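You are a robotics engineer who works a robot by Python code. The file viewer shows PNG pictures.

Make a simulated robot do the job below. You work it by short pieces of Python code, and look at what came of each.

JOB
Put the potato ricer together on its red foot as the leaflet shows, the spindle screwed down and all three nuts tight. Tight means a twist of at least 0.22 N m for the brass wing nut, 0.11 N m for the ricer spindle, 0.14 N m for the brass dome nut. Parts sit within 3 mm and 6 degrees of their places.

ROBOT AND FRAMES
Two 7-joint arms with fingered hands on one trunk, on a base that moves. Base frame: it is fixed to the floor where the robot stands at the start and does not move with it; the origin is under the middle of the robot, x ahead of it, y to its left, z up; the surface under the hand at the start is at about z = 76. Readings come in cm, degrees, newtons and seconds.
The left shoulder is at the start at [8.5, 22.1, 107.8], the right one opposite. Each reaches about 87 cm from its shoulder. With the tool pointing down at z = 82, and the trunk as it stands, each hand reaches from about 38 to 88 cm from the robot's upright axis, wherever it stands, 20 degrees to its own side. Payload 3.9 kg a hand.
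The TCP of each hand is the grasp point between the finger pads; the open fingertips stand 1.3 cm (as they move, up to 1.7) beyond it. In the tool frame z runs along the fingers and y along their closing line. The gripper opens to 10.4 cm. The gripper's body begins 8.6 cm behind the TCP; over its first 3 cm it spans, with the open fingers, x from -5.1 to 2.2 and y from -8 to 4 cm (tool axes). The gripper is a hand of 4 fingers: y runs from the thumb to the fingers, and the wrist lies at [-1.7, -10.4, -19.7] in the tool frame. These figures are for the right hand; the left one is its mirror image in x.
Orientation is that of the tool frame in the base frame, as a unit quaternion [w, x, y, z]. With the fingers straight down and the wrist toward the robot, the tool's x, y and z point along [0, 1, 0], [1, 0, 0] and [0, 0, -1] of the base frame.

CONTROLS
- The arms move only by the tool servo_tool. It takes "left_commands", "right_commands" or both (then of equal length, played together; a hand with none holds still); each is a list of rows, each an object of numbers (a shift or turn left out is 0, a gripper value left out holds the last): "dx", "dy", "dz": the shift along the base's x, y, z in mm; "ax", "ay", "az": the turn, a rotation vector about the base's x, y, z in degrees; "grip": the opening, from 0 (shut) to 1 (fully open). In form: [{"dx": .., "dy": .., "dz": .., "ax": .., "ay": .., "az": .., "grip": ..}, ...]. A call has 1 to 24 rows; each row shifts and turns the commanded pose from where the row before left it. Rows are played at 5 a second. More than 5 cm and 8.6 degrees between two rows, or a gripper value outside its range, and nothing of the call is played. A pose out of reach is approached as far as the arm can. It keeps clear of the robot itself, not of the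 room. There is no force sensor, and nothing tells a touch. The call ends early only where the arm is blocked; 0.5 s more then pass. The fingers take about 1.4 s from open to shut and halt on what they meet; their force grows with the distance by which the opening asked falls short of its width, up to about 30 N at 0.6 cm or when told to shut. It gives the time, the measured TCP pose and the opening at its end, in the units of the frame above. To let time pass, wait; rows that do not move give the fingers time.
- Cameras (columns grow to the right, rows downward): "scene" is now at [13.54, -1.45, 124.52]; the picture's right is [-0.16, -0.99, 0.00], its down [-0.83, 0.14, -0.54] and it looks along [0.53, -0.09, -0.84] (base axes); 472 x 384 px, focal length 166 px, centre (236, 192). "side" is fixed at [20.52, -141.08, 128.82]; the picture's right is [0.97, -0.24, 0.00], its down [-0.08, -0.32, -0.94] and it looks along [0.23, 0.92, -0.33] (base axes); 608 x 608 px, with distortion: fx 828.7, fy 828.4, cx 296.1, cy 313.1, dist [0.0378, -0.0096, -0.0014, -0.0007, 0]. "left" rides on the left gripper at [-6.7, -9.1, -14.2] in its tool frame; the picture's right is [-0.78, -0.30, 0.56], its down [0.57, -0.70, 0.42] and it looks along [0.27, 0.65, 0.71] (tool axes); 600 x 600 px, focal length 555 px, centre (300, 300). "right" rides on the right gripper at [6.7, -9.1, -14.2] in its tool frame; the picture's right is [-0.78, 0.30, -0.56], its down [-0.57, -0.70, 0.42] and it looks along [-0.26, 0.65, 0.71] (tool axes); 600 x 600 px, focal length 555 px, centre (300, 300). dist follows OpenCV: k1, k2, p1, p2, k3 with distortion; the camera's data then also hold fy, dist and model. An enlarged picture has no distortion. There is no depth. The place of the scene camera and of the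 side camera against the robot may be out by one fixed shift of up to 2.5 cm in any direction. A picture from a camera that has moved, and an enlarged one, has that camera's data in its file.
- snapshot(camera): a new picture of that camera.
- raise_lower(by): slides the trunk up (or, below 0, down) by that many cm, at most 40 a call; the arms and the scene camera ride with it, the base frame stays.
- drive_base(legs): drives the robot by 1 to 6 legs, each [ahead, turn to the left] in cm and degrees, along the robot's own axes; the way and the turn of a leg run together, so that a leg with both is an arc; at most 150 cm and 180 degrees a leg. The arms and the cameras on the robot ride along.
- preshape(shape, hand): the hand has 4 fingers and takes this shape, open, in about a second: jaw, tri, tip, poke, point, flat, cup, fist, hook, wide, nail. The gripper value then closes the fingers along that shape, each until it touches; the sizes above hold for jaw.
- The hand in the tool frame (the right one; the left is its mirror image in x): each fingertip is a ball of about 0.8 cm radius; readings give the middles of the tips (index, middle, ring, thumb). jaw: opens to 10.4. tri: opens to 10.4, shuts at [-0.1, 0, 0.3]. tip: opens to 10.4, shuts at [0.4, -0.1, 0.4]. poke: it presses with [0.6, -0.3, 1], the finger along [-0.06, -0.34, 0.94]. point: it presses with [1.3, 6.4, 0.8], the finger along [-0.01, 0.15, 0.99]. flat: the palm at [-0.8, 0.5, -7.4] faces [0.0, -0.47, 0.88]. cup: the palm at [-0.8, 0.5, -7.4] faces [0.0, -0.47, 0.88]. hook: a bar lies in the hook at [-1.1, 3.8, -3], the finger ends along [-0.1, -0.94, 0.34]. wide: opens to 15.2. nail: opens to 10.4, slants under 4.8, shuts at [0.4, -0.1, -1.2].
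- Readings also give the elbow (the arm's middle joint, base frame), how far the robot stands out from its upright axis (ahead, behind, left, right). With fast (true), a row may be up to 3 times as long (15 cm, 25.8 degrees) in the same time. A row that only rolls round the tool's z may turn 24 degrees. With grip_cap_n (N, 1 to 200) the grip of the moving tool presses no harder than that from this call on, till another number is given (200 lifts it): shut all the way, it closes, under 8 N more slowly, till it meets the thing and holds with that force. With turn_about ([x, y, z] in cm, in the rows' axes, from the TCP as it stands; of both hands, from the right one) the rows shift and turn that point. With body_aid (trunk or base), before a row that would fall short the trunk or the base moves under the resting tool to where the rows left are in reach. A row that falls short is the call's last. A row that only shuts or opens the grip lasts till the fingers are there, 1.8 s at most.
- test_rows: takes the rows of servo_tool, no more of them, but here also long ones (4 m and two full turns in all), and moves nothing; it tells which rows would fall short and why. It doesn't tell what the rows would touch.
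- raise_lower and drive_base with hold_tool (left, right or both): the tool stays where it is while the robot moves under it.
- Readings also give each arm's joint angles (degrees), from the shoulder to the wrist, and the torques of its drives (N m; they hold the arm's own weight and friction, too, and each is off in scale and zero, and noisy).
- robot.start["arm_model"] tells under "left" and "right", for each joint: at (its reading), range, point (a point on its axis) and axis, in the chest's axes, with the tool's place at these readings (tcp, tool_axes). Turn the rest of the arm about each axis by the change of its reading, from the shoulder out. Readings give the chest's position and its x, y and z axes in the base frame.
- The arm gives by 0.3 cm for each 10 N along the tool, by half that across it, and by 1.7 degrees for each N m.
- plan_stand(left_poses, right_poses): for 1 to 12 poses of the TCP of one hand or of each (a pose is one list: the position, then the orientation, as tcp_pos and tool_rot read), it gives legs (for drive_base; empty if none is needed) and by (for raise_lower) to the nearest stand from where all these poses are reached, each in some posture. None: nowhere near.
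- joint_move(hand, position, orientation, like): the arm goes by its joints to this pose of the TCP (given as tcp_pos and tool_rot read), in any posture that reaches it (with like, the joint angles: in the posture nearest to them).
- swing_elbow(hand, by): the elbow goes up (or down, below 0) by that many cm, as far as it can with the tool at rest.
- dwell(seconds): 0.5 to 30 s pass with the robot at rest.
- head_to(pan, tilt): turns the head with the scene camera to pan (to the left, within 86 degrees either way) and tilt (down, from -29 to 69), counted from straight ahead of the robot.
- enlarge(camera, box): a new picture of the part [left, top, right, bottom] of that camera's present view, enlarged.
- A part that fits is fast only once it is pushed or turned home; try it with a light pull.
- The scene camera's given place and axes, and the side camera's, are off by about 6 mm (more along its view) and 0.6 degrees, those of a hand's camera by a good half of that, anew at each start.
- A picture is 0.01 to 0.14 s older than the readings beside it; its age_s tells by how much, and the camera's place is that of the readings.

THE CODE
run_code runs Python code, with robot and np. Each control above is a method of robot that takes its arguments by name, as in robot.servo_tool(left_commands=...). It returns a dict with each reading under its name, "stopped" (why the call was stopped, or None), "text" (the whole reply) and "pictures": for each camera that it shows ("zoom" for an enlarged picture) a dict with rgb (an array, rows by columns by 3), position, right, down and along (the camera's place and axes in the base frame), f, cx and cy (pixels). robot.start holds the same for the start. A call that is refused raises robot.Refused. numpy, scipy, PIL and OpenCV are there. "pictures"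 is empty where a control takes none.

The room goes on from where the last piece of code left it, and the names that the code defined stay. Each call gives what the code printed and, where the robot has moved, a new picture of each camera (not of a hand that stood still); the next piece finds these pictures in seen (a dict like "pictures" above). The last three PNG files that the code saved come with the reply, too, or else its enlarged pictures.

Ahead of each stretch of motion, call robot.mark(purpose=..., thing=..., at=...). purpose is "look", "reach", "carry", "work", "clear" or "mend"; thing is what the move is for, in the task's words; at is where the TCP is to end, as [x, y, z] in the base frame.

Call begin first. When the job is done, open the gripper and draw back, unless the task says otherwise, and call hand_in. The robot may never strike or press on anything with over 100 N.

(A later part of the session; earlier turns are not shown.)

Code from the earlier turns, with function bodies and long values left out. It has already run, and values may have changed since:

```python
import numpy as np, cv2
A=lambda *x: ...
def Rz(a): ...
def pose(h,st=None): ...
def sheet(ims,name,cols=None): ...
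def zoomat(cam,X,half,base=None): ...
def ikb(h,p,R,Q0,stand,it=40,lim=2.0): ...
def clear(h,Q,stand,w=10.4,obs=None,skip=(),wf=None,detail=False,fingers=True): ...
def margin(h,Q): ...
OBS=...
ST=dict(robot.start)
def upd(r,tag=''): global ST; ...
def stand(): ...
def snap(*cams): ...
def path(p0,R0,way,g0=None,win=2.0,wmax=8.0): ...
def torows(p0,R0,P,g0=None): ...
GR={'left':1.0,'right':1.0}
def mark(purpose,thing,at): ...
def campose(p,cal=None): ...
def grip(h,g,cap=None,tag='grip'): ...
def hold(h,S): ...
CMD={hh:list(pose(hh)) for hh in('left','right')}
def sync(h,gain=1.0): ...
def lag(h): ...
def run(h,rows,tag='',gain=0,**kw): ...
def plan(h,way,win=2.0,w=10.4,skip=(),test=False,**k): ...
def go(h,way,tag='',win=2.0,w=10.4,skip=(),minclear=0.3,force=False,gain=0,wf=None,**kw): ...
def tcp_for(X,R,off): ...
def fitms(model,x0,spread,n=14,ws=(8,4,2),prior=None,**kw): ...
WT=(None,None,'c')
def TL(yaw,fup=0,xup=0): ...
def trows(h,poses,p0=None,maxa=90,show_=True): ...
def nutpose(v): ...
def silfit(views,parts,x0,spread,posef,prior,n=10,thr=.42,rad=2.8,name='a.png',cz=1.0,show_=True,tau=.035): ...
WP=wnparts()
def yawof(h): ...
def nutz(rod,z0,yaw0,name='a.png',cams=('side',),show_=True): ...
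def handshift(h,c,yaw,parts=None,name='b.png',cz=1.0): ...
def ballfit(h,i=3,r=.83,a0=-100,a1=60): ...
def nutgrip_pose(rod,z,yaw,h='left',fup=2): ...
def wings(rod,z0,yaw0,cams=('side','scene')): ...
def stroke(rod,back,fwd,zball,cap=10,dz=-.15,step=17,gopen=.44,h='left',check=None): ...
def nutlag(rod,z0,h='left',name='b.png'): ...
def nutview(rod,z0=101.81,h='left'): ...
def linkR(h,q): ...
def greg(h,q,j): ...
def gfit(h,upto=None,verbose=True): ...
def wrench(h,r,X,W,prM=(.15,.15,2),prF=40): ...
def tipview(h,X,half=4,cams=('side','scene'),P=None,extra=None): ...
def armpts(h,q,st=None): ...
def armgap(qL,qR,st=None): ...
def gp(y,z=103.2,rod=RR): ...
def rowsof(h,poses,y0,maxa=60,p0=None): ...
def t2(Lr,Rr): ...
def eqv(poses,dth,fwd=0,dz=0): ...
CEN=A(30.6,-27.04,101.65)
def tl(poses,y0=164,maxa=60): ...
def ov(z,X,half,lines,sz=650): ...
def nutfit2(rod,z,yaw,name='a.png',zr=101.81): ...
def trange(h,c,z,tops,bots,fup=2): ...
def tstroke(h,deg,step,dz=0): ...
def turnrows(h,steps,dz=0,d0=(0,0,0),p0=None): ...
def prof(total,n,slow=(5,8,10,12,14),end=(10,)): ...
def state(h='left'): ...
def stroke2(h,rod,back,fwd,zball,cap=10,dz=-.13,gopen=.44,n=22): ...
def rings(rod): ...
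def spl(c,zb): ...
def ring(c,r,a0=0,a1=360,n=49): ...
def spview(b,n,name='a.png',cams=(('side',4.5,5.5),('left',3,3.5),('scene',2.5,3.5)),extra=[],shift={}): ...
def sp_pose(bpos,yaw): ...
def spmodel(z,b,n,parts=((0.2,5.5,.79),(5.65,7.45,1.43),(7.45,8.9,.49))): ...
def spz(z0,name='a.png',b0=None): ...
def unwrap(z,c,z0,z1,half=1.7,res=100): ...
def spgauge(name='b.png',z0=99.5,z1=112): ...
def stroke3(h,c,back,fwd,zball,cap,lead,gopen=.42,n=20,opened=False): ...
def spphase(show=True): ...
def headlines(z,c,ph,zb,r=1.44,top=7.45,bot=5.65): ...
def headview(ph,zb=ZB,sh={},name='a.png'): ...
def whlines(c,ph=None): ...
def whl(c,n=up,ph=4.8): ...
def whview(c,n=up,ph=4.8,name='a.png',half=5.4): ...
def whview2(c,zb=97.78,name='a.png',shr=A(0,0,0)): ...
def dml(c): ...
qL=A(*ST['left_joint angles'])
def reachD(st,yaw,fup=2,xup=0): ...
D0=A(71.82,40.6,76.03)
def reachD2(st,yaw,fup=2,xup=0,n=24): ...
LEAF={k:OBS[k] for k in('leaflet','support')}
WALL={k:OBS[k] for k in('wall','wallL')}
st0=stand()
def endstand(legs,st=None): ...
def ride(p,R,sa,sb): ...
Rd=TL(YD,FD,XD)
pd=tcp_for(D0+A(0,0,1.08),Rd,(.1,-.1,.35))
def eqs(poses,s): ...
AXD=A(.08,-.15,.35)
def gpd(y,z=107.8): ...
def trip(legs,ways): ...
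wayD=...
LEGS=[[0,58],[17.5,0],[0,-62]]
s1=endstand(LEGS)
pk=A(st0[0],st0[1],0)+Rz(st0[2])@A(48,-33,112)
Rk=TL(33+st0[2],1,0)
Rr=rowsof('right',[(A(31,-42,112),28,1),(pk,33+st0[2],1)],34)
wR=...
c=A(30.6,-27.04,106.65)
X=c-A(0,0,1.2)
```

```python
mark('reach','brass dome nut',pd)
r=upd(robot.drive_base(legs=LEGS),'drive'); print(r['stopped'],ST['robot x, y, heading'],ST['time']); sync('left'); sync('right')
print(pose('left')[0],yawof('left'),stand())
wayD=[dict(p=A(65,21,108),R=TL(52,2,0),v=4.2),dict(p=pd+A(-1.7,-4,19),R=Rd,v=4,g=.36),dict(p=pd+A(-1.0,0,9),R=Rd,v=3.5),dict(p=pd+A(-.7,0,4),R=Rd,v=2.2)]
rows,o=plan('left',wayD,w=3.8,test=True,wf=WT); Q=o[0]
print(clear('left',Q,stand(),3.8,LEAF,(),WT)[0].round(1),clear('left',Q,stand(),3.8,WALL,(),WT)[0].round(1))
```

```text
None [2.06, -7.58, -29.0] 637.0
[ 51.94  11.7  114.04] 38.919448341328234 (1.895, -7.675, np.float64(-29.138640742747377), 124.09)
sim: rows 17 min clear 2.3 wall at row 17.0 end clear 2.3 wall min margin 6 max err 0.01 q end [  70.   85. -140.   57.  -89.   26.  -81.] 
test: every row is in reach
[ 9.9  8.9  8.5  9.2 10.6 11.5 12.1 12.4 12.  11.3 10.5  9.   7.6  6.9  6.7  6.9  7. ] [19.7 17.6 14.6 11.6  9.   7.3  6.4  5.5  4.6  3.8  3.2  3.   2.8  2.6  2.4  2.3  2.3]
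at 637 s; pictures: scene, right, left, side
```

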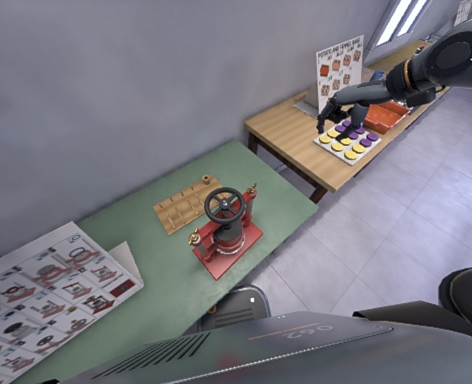

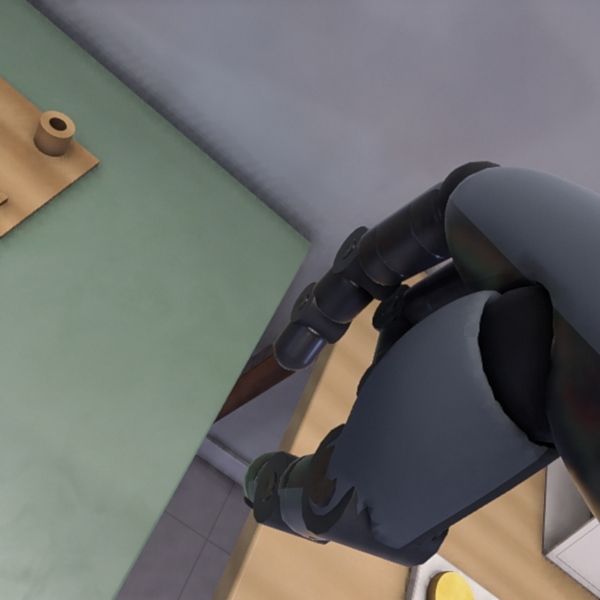

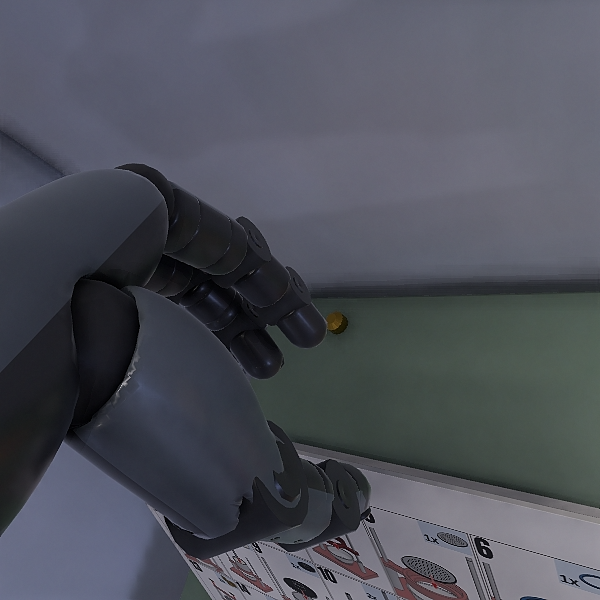

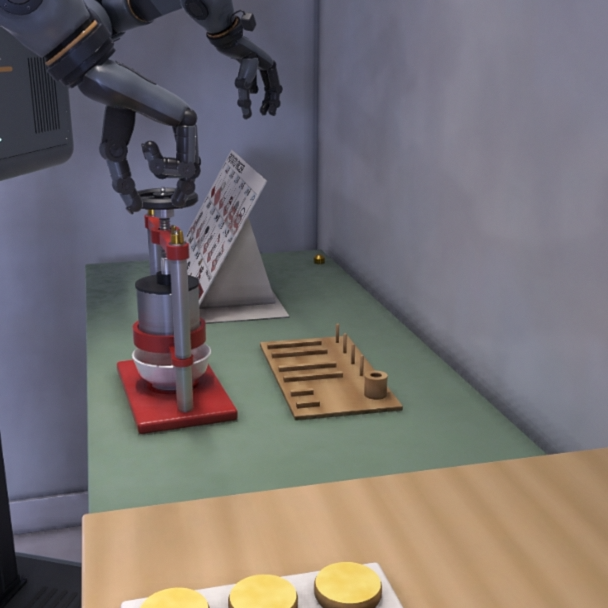

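```python
wayD=[dict(p=A(65,21,108),R=TL(52,2,0),v=4.2),dict(p=pd+A(-1.7,-4,19),R=Rd,v=4,g=.36),dict(p=pd+A(-1.2,-.5,12),R=Rd,v=3)]
go('left',wayD,'to dome',w=3.8,wf=WT); print(ST['left_joint angles'],ST['left_elbow'])
q=A(*ST['left_joint angles']); print(clear('left',q[None],stand(),3.8,LEAF,(),WT))
rows,o=plan('left',[dict(p=pd+A(-.5,0,3),R=Rd,v=2.5),dict(p=pd,R=Rd,v=1.2)],w=3.8,test=True,wf=WT,skip=('dome',)); Q=o[0]
print(clear('left',Q,stand(),3.8,LEAF,(),WT)[0].round(1),clear('left',Q,stand(),3.8,WALL,(),WT)[0].round(1))
snap('left','side'); print(WP[0].shape if hasattr(WP[0],'shape') else WP[0], len(WP))
```

```text
sim: rows 14 min clear 2.8 wall at row 14.0 end clear 2.8 wall min margin 6 max err 0.01 q end [  89.  100. -141.   70. -101.   37.  -85.] 
  [to dome] lag [-0.14 -0.29 -0.02] [-0.04 -0.08  0.14] w 3.91
[79.6, 101.8, -128.4, 69.9, -103.4, 39.4, -85.5] [37.47, 29.19, 131.18]
(array([8.193]), ['leaflet'])
sim: rows 9 min clear 0.3 table at row 9.0 end clear 0.3 table min margin 17 max err 0.01 q end [  57.   80. -128.   48.  -87.   25.  -84.] 
test: every row is in reach
[7.7 7.2 6.8 6.9 7.3 7.2 6.5 6.  5.9] [2.8 2.6 2.5 2.3 2.1 2.  1.8 1.7 1.6]
(64, 3) 3
at 641 s; pictures: scene, left, side
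```

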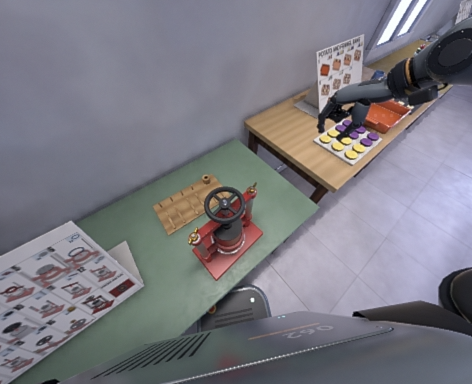

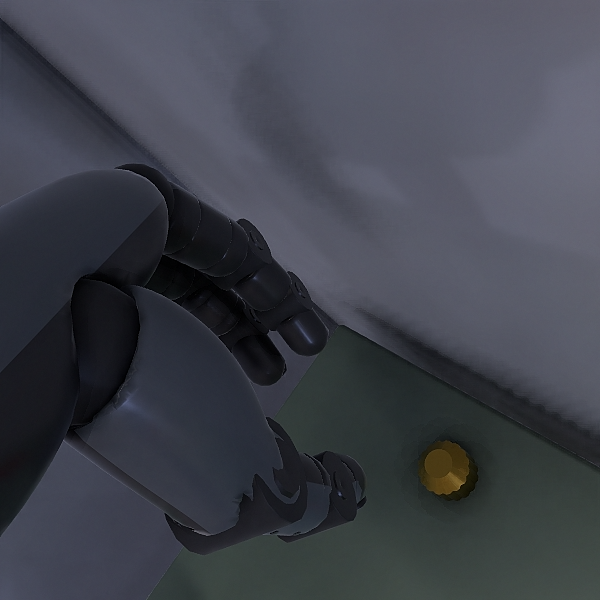

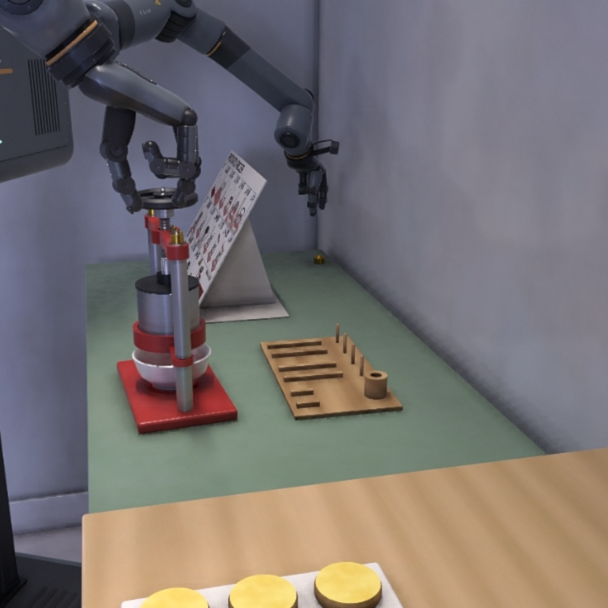

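```python
a_=np.linspace(0,2*np.pi,32,endpoint=False)
DPARTS=[np.concatenate([np.c_[r*np.cos(a_),r*np.sin(a_),np.full(32,z)] for r,z in((1.29,0),(1.29,1.19),(.66,1.79))])]
zl=zoomat('left',D0+A(0,0,.9),3); zs=zoomat('side',D0+A(0,0,.9),3)
x=silfit([(zl,A(0,0,0))],DPARTS,[*D0,0,0,0],A(.15,.15,.005,.01,.01,.01),nutpose,[1,1,.005,.01,.01,.01],name='a.png',n=8,cz=.9,rad=2.2)
x2=silfit([(zs,A(0,0,0))],DPARTS,[*D0,0,0,0],A(.1,.1,.005,.01,.01,.01),nutpose,[1,1,.005,.01,.01,.01],name='b.png',n=8,cz=.9,rad=2.2)
p,R=pose('left'); cam=p+R@A(-6.7,-9.1,-14.2); print(cam)
z=zoomat('side',cam-A(0,0,5),12)
L=[np.array([[xx,cam[1],zz] for zz in(92,108)]) for xx in(75,76,77,77.3)]
ov(z,cam-A(0,0,5),12,L,900).save('c.png')
```

```text
sil [71.82 40.53 76.03 -0.   -0.   -0.  ] ['106', '106', '106', '106', '106']
  sil [71.78 40.5  76.03 -0.    0.   -0.  ] ['288', '288', '288', '288', '288']
[ 71.464  28.252 103.389]
at 641 s; pictures: a.png, b.png, c.png
```

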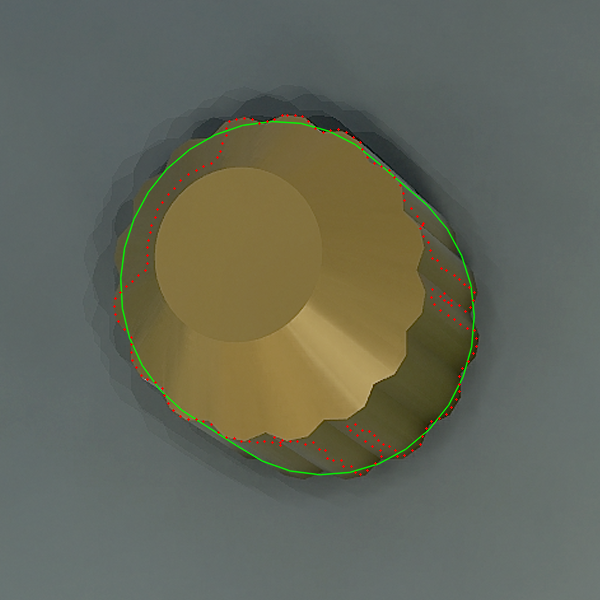

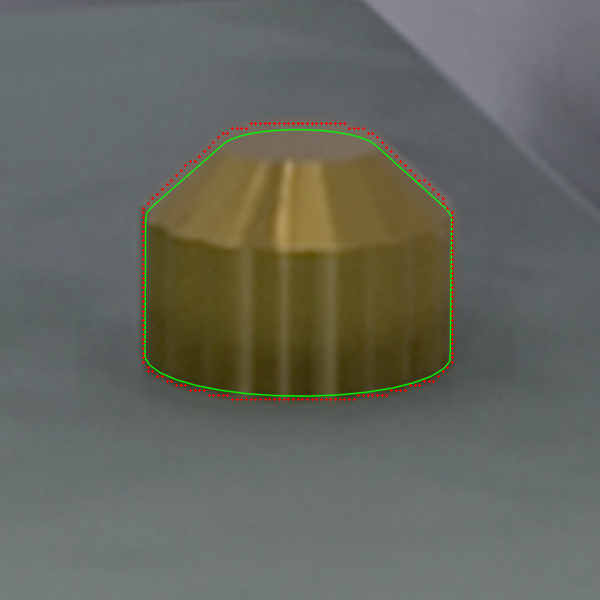

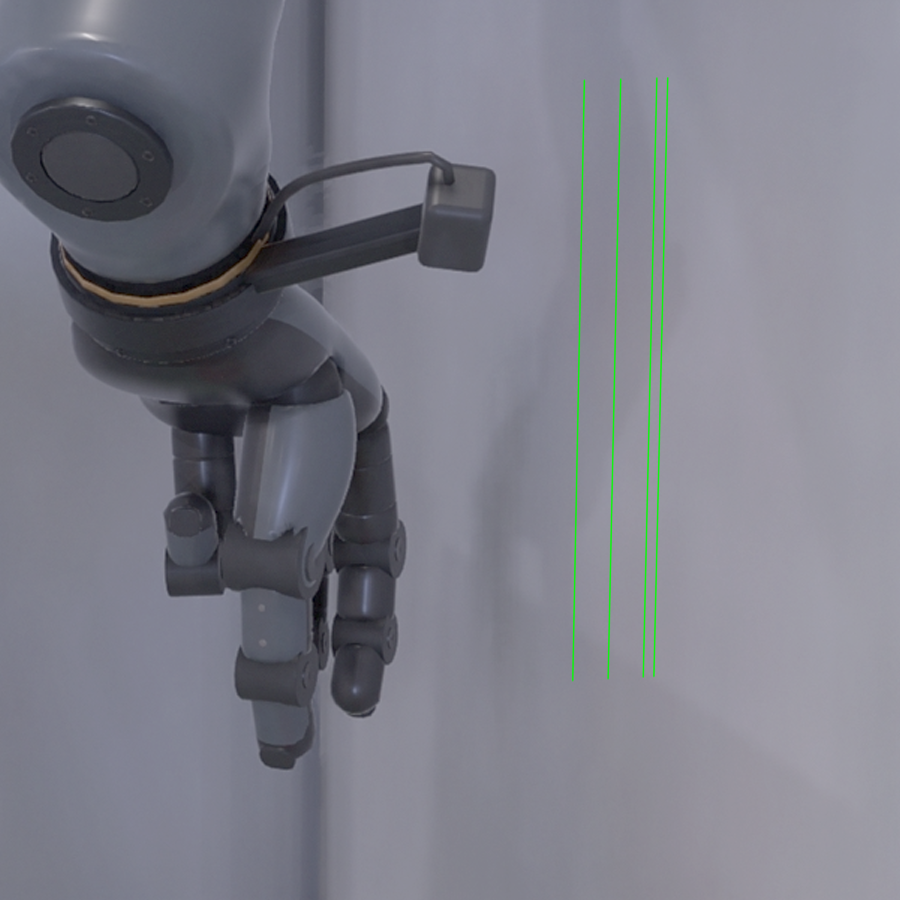

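```python
D0=A(71.81,40.52,76.03); Rd=TL(62,2,0); pd=tcp_for(D0+A(0,0,1.02),Rd,AXD); off=A(.1,.22,.05)
go('left',[dict(p=pd+off+A(-.2,0,3.5),R=Rd,v=2.6),dict(p=pd+off+A(0,0,.45),R=Rd,v=1.3)],'down dome',w=3.8,wf=WT,skip=('dome',),minclear=.1)
snap('left','side'); p,R=pose('left'); print(ST['left_elbow'],ST['left_fingertips'],p)
zl=zoomat('left',D0+A(0,0,.9),3)
x=silfit([(zl,A(0,0,0))],DPARTS,[*D0,0,0,0],A(.15,.15,.005,.01,.01,.01),nutpose,[1,1,.005,.01,.01,.01],name='b.png',n=8,cz=.9,rad=2.2)
print('dome in tool',(A(x[0],x[1],77.05)-p)@R)
sheet(tipview('left',D0+A(0,0,1.3),3,cams=('side','left'),P=pose('left'),extra=lambda z:dml(D0)),'a.png')
```

```text
sim: rows 8 min clear 0.7 table at row 8.0 end clear 0.7 table min margin 17 max err 0.01 q end [  56.   80. -127.   47.  -82.   27.  -91.] 
  [down dome] lag [-0.15 -0.3   0.15] [ 0.09 -0.12  0.23] w 3.9
[43.12, 24.65, 122.38] [[-0.91, 2.59, 0.36], [1.15, 2.73, 0.43], [3.04, -0.72, -5.46], [0.0, -2.61, 0.28]] [71.9  40.52 78.06]
  sil [71.8  40.6  76.03 -0.    0.   -0.  ] ['554', '554', '554', '554', '554']
dome in tool [ 0.128 -0.011  1.01 ]
at 643 s; pictures: scene, left, side, b.png, a.png
```

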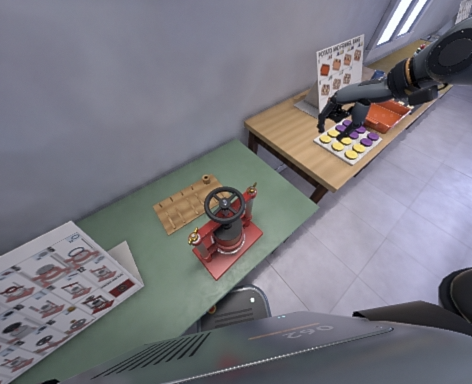

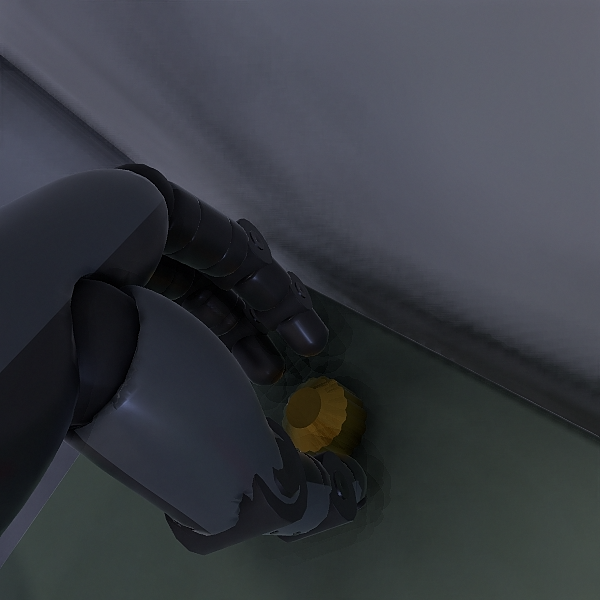

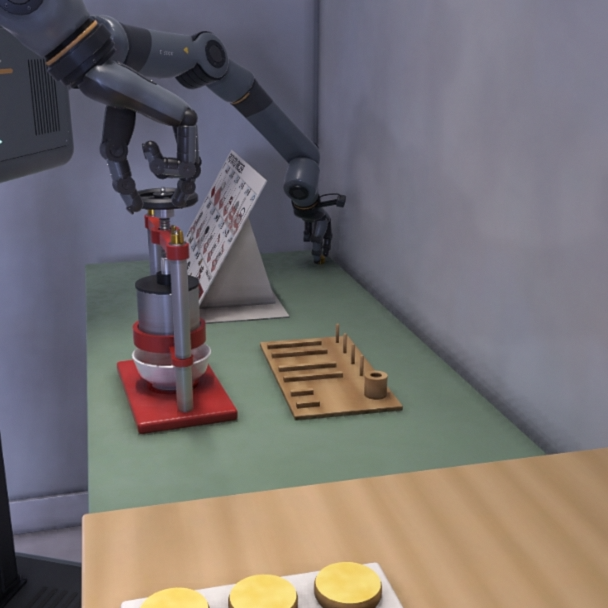

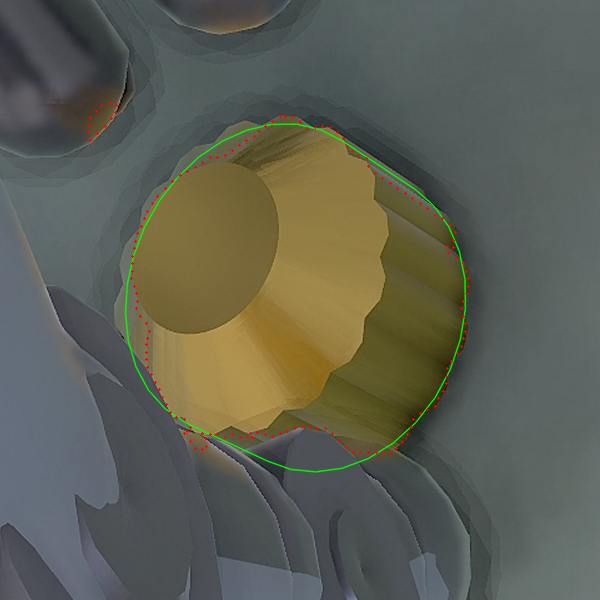

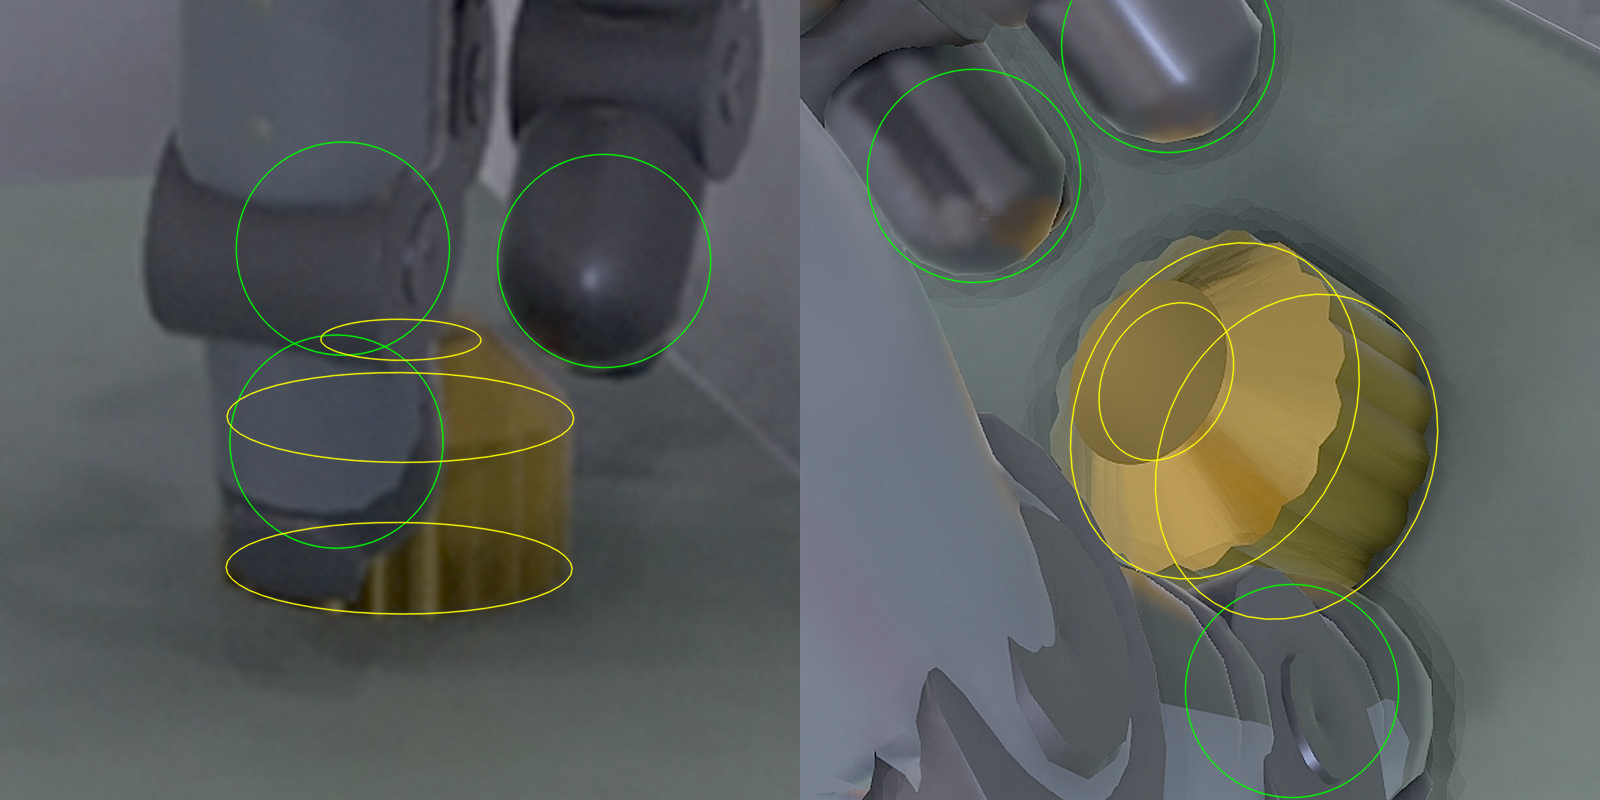

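```python
run('left',[dict(dz=-3.5),dict(dz=-1.8),dict(grip=0),dict(dx=0),dict(dx=0)],'close',grip_cap_n=12); print(ST['left_fingertips'])
mark('carry','brass dome nut',A(CEN[0],CEN[1],108.3))
run('left',[dict(dz=4),dict(dz=8,dx=-1),dict(dz=9,dx=-2),dict(dz=9,dx=-2)],'lift dome'); print(ST['left_fingertips'])
snap('left','side'); p,R=pose('left'); c0=p+R@A(.1,-.2,1.35)
zl=zoomat('left',c0+A(0,0,.9),3)
x=silfit([(zl,A(0,0,0))],DPARTS,[*c0,0,0,0],A(.1,.1,.03,.01,2,2),nutpose,[1,1,.05,.01,3,3],name='b.png',n=8,cz=.9,rad=2.0); c,Rm=nutpose(x)
print('in tool',((c-p)@R).round(2),np.degrees(Rm[:2,2]).round(1))
sheet(tipview('left',c0+A(0,0,1.0),3,cams=('side','left'),P=pose('left'),extra=lambda z:dml(c0)),'a.png')
```

```text
[close] lag [-0.09 -0.19 -0.02] [ 0.21 -0.15  0.09] w 1.91
[[-0.82, 1.59, 0.3], [1.12, 1.58, 0.42], [3.0, -0.73, -5.9], [-0.01, -1.84, 0.28]]
  [lift dome] lag [-0.12 -0.24  0.11] [ 0.18 -0.26  0.09] w 1.81
[[-0.79, 1.52, 0.26], [1.12, 1.58, 0.42], [2.97, -0.51, -6.42], [-0.06, -1.67, 0.29]]
  sil [71.16 40.97 79.19 -0.    6.02  1.91] ['85', '85', '85', '85', '85']
in tool [0.43 0.16 1.31] [ 1.9 -6. ]
at 646 s; pictures: scene, left, side, b.png, a.png
```

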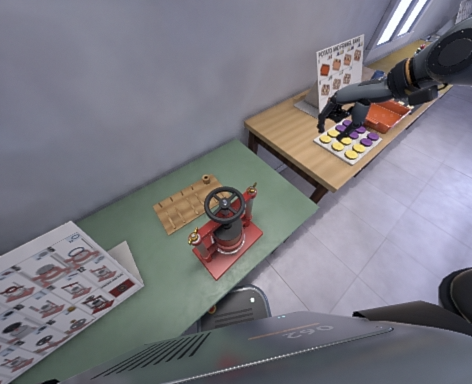

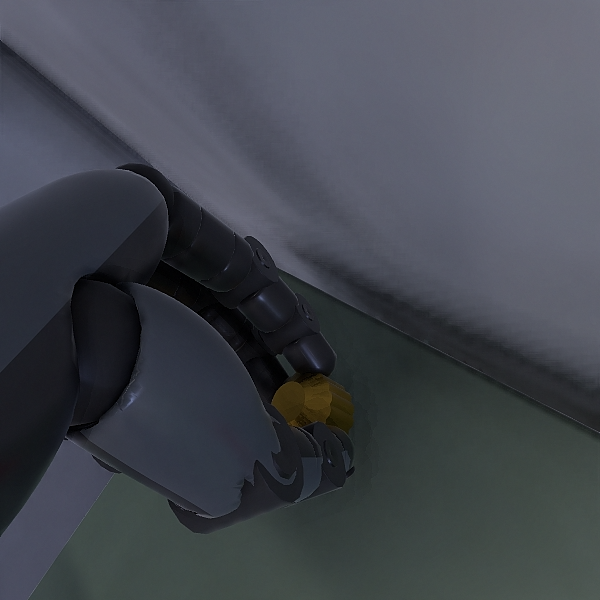

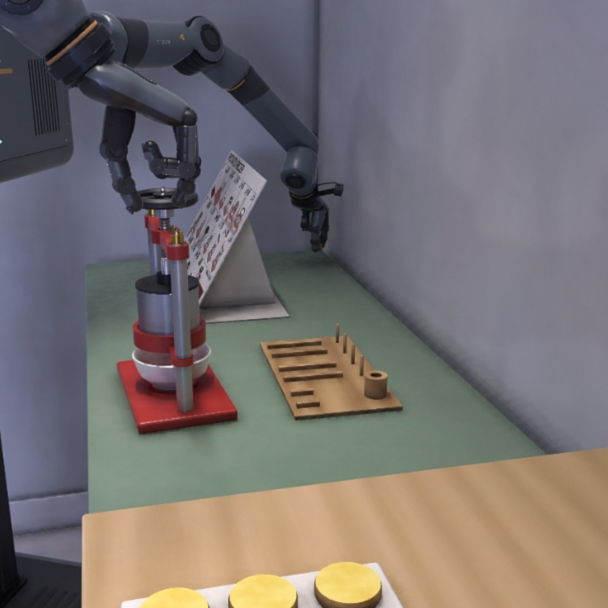

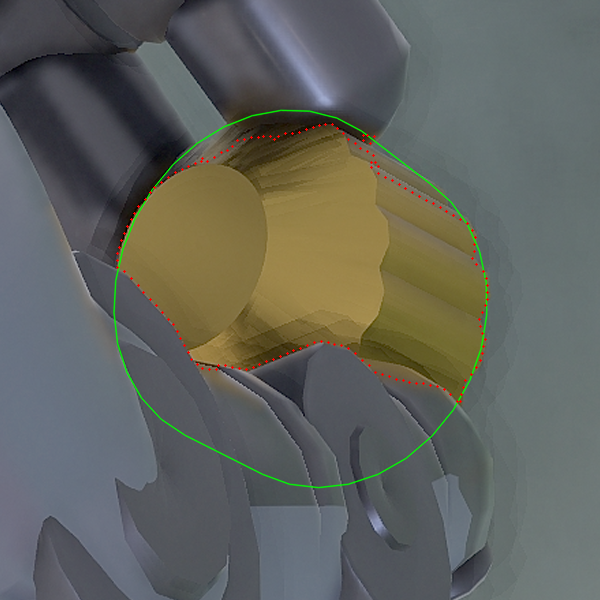

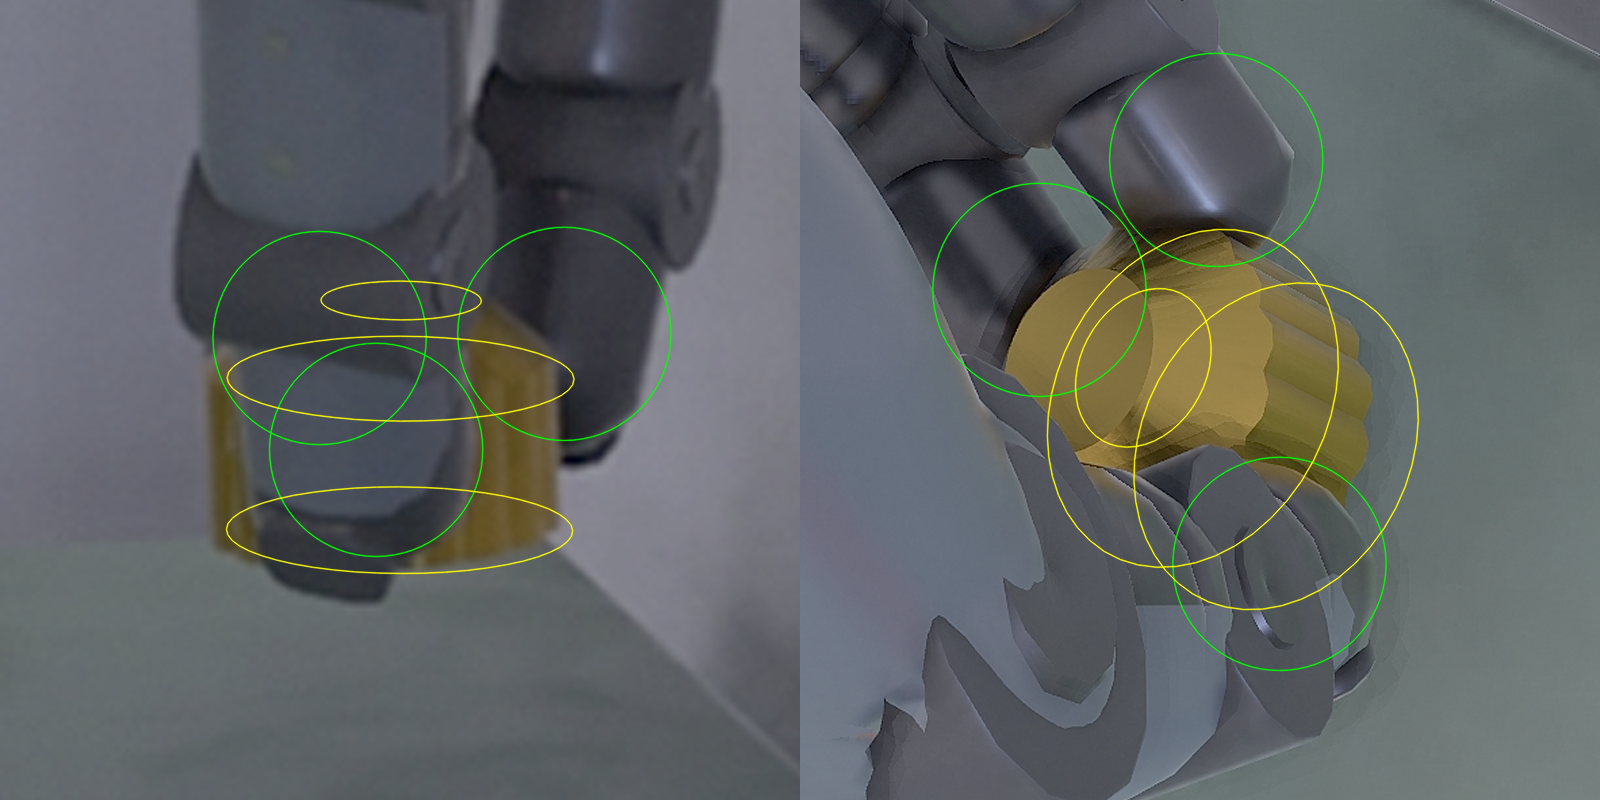

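```python
def dlines(z,c,Rm,arcs=((0,360),(-70,70),(-60,60))):
    cp=campose(z)[0]; a0=np.degrees(np.arctan2(*(cp-c)[[1,0]]))
    return [c+ring(A(0,0,h_),r,a0+a,a0+b,25)@Rm.T for (r,h_),(a,b) in zip(((.66,1.79),(1.29,1.19),(1.29,0)),arcs)]
zl=zoomat('left',c0+A(0,0,.9),2.2); zs=zoomat('side',c0+A(0,0,.9),2.5)
def dshow(cs,name='a.png'):
    X=cs[0][0]+A(0,0,.9)
    sheet([ov(z,X,2.2,[l for l in dlines(z,c,Rm,((0,360),(-100,100),(-100,100)))],900) for z,(c,Rm) in zip((zl,zs),cs)],name)
def m(v):
    c,Rm=nutpose(A(v[0],v[1],v[2],0,v[3],v[4])); return [(zl,l) for l in dlines(zl,c,Rm,((-100,170),(20,100),(30,100)))]
v=fitms(m,[*(p+R@A(.25,-.1,1.1)),0,0],[.1,.1,.1,3,3],n=30)
c,Rm=nutpose(A(v[0],v[1],v[2],0,v[3],v[4])); print(((c-p)@R).round(2),(Rm[:,2]@R).round(3))
dshow([(c,Rm),(c,Rm)])
```

```text
fit [71.183 40.221 80.015 -0.879 -2.021] q ['0.36', '0.35', '0.35', '0.32']
[ 0.05 -0.45  0.46] [ 0.036  0.037 -0.999]
at 646 s; pictures: a.png
```

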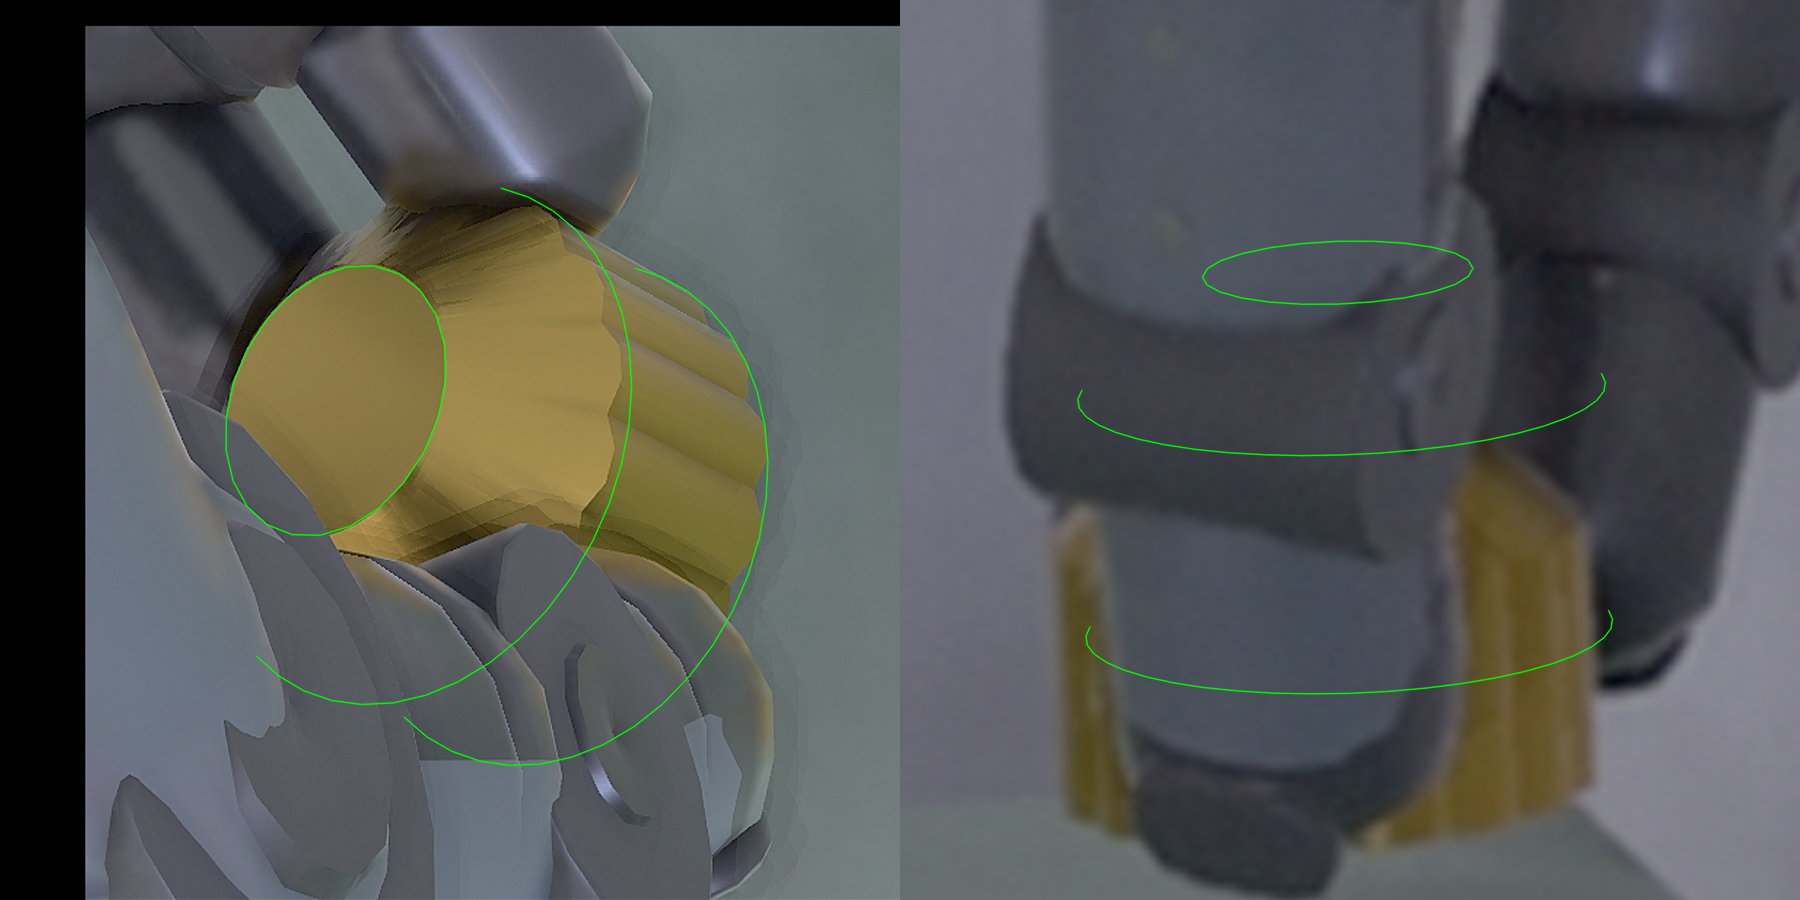

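```python
OBS.pop('dome',None); dT=A(.28,0,1.22)
hold('left',[[*(p+R@(dT-A(0,0,.6))),1.3]])
s1=stand(); s2=(s1[0]-11*np.cos(np.radians(s1[2])),s1[1]-11*np.sin(np.radians(s1[2])),s1[2],s1[3])
YE=205; Re=TL(YE,2,0); pe=tcp_for(A(CEN[0],CEN[1],108.7),Re,dT); pe1,_=ride(pe,Re,s2,s1); print(pe,pe1)
p0=CMD['left'][0].copy()
wayE=[dict(p=p0+A(-1,-1.5,12),R=TL(60,2,0),v=4),dict(p=A(66,26,107),R=TL(62,2,0),v=4.6),dict(p=A(56,5,111),R=TL(105,2,0),v=4.6),dict(p=A(45,-20,111.5),R=TL(175,2,0),v=4.6),dict(p=pe1,R=Re,v=3.5)]
rows,o=plan('left',wayE,w=1.8,wf=WT); Q=o[0]; print(o[1].round(1)[1::2]); print(Q.round()[::4])
qR=A(*ST['right_joint angles']); print([round(armgap(q,qR)) for q in Q])
trows.y0['left']=62; t=trows('left',[(w['p'],y,2) for w,y in zip(wayE,(60,62,105,175,YE))],maxa=18)
```

```text
[ 30.52  -26.768 109.919] [ 40.132 -32.118 109.919]
sim: rows 28 min clear 2.1 wall at row 0.5 end clear 4.4 wheel min margin 0 max err 0.01 q end [ 110.   51. -111.   92.  -19.   63.   85.]  held: table 3.1@0.5, wall 4.4@0.5, wheel 5.4@27.0
[ 2.2  2.4  2.7  3.2  3.9  5.   6.   7.   7.5  7.8  8.   8.4  8.   7.6  7.4  7.6  8.4  9.5  9.7 10.2 10.8 11.5  9.6  7.5  5.8  4.5  4.3  4.4]
[[  63.   87. -127.   55.  -90.   31.  -88.]
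 [  87.  112. -121.   81. -110.   53.  -91.]
 [  98.  120. -105.  104. -115.   88.  -82.]
 [ 105.   98. -106.  106.  -94.  114.  -35.]
 [ 111.   78. -115.   98.  -61.  112.    8.]
 [ 109.   66. -113.   93.  -37.  100.   42.]
 [ 109.   57. -112.   92.  -23.   77.   71.]]
[44, 44, 44, 44, 44, 44, 44, 44, 44, 44, 44, 44, 44, 44, 44, 44, 44, 44, 44, 44, 44, 44, 44, 40, 37, 34, 31, 30]
11 [0, 1, 2, 2, 2, 3, 3, 3, 3, 4, 4] every row is in reach
at 646 s; pictures: scene, side
```

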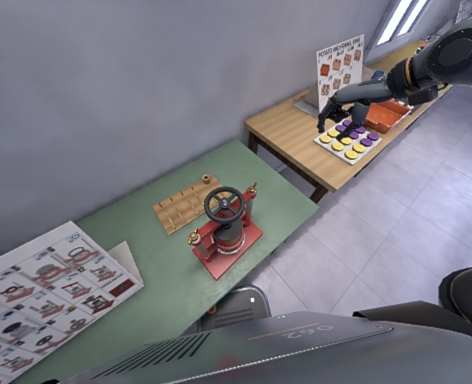

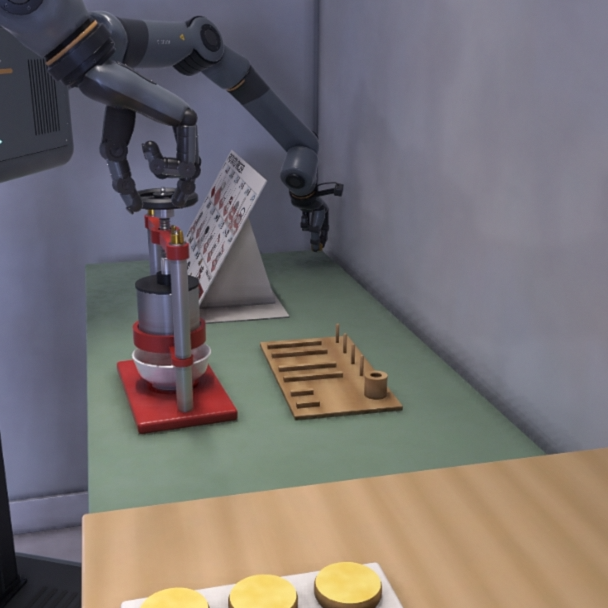

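```python
wayE=[dict(p=p0+A(-1.2,-1.5,12),R=TL(60,2,0),v=4.3),dict(p=A(66,26,106.5),R=TL(68,2,0),v=5),dict(p=A(56,5,108.5),R=TL(112,2,0),v=5,w=10.5),dict(p=A(46,-20,109.8),R=TL(175,2,0),v=5,w=10.5),dict(p=pe1,R=Re,v=4,w=10)]
mark('carry','brass dome nut',pe)
go('left',wayE,'dome over',w=1.8,wf=WT,fast=True); state()
if ST['left_width']>1.3 and np.linalg.norm(lag('left')[0])<.6:
    r=upd(robot.drive_base(legs=[[-11,0]]),'drive'); print(r['stopped'],ST['robot x, y, heading']); sync('left'); sync('right'); state(); print(pose('left')[0])
snap('left','side','scene')
STUD=A(CEN[0],CEN[1],107.55)
def domeview(c,Rm=np.eye(3),name='a.png',sh={},half=2.6,zx=None):
    X=A(CEN[0],CEN[1],zx or (c[2]+107.6)/2+.2); ims=[]
    for k in('side','left','scene'):
        z=zoomat(k,X,half*1.1); L=dlines(z,c,Rm,((0,360),(-100,100),(-100,100)))+[ring(STUD,.3),ring(A(CEN[0],CEN[1],106.65),1.4),ring(A(CEN[0],CEN[1],106.65),.54)]
        ims.append(ov(z,X,half,[l+sh.get(k,0) for l in L],660))
    sheet(ims,name)
p,R=pose('left'); c=p+R@dT; print(c); domeview(c)
```

```text
sim: rows 23 min clear 2.1 wall at row 0.5 end clear 4.4 wheel min margin 0 max err 0.01 q end [ 103.   51. -103.   91.  -27.   65.   90.]  held: table 3.1@0.5, wall 4.4@0.5, leaflet 5.1@13.0
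  [dome over] lag [ 0.17 -0.04  0.2 ] [-0.2  -0.05  0.42] w 1.8
yaw 205 [101.0, 51.8, -99.7, 90.1, -29.4, 66.0, 91.9] [[-0.79, 1.52, 0.26], [1.12, 1.58, 0.42], [0.02, -1.67, 0.3]] t 651.4
None [-8.12, -2.64, -28.8]
yaw 205 [101.0, 51.9, -99.7, 90.2, -29.4, 65.8, 91.9] [[-0.79, 1.52, 0.26], [1.12, 1.58, 0.42], [0.02, -1.67, 0.3]] t 653.1
[ 30.65 -27.11 110.06]
[ 30.73  -27.384 108.841]
at 653 s; pictures: scene, right, left, side, a.png
```

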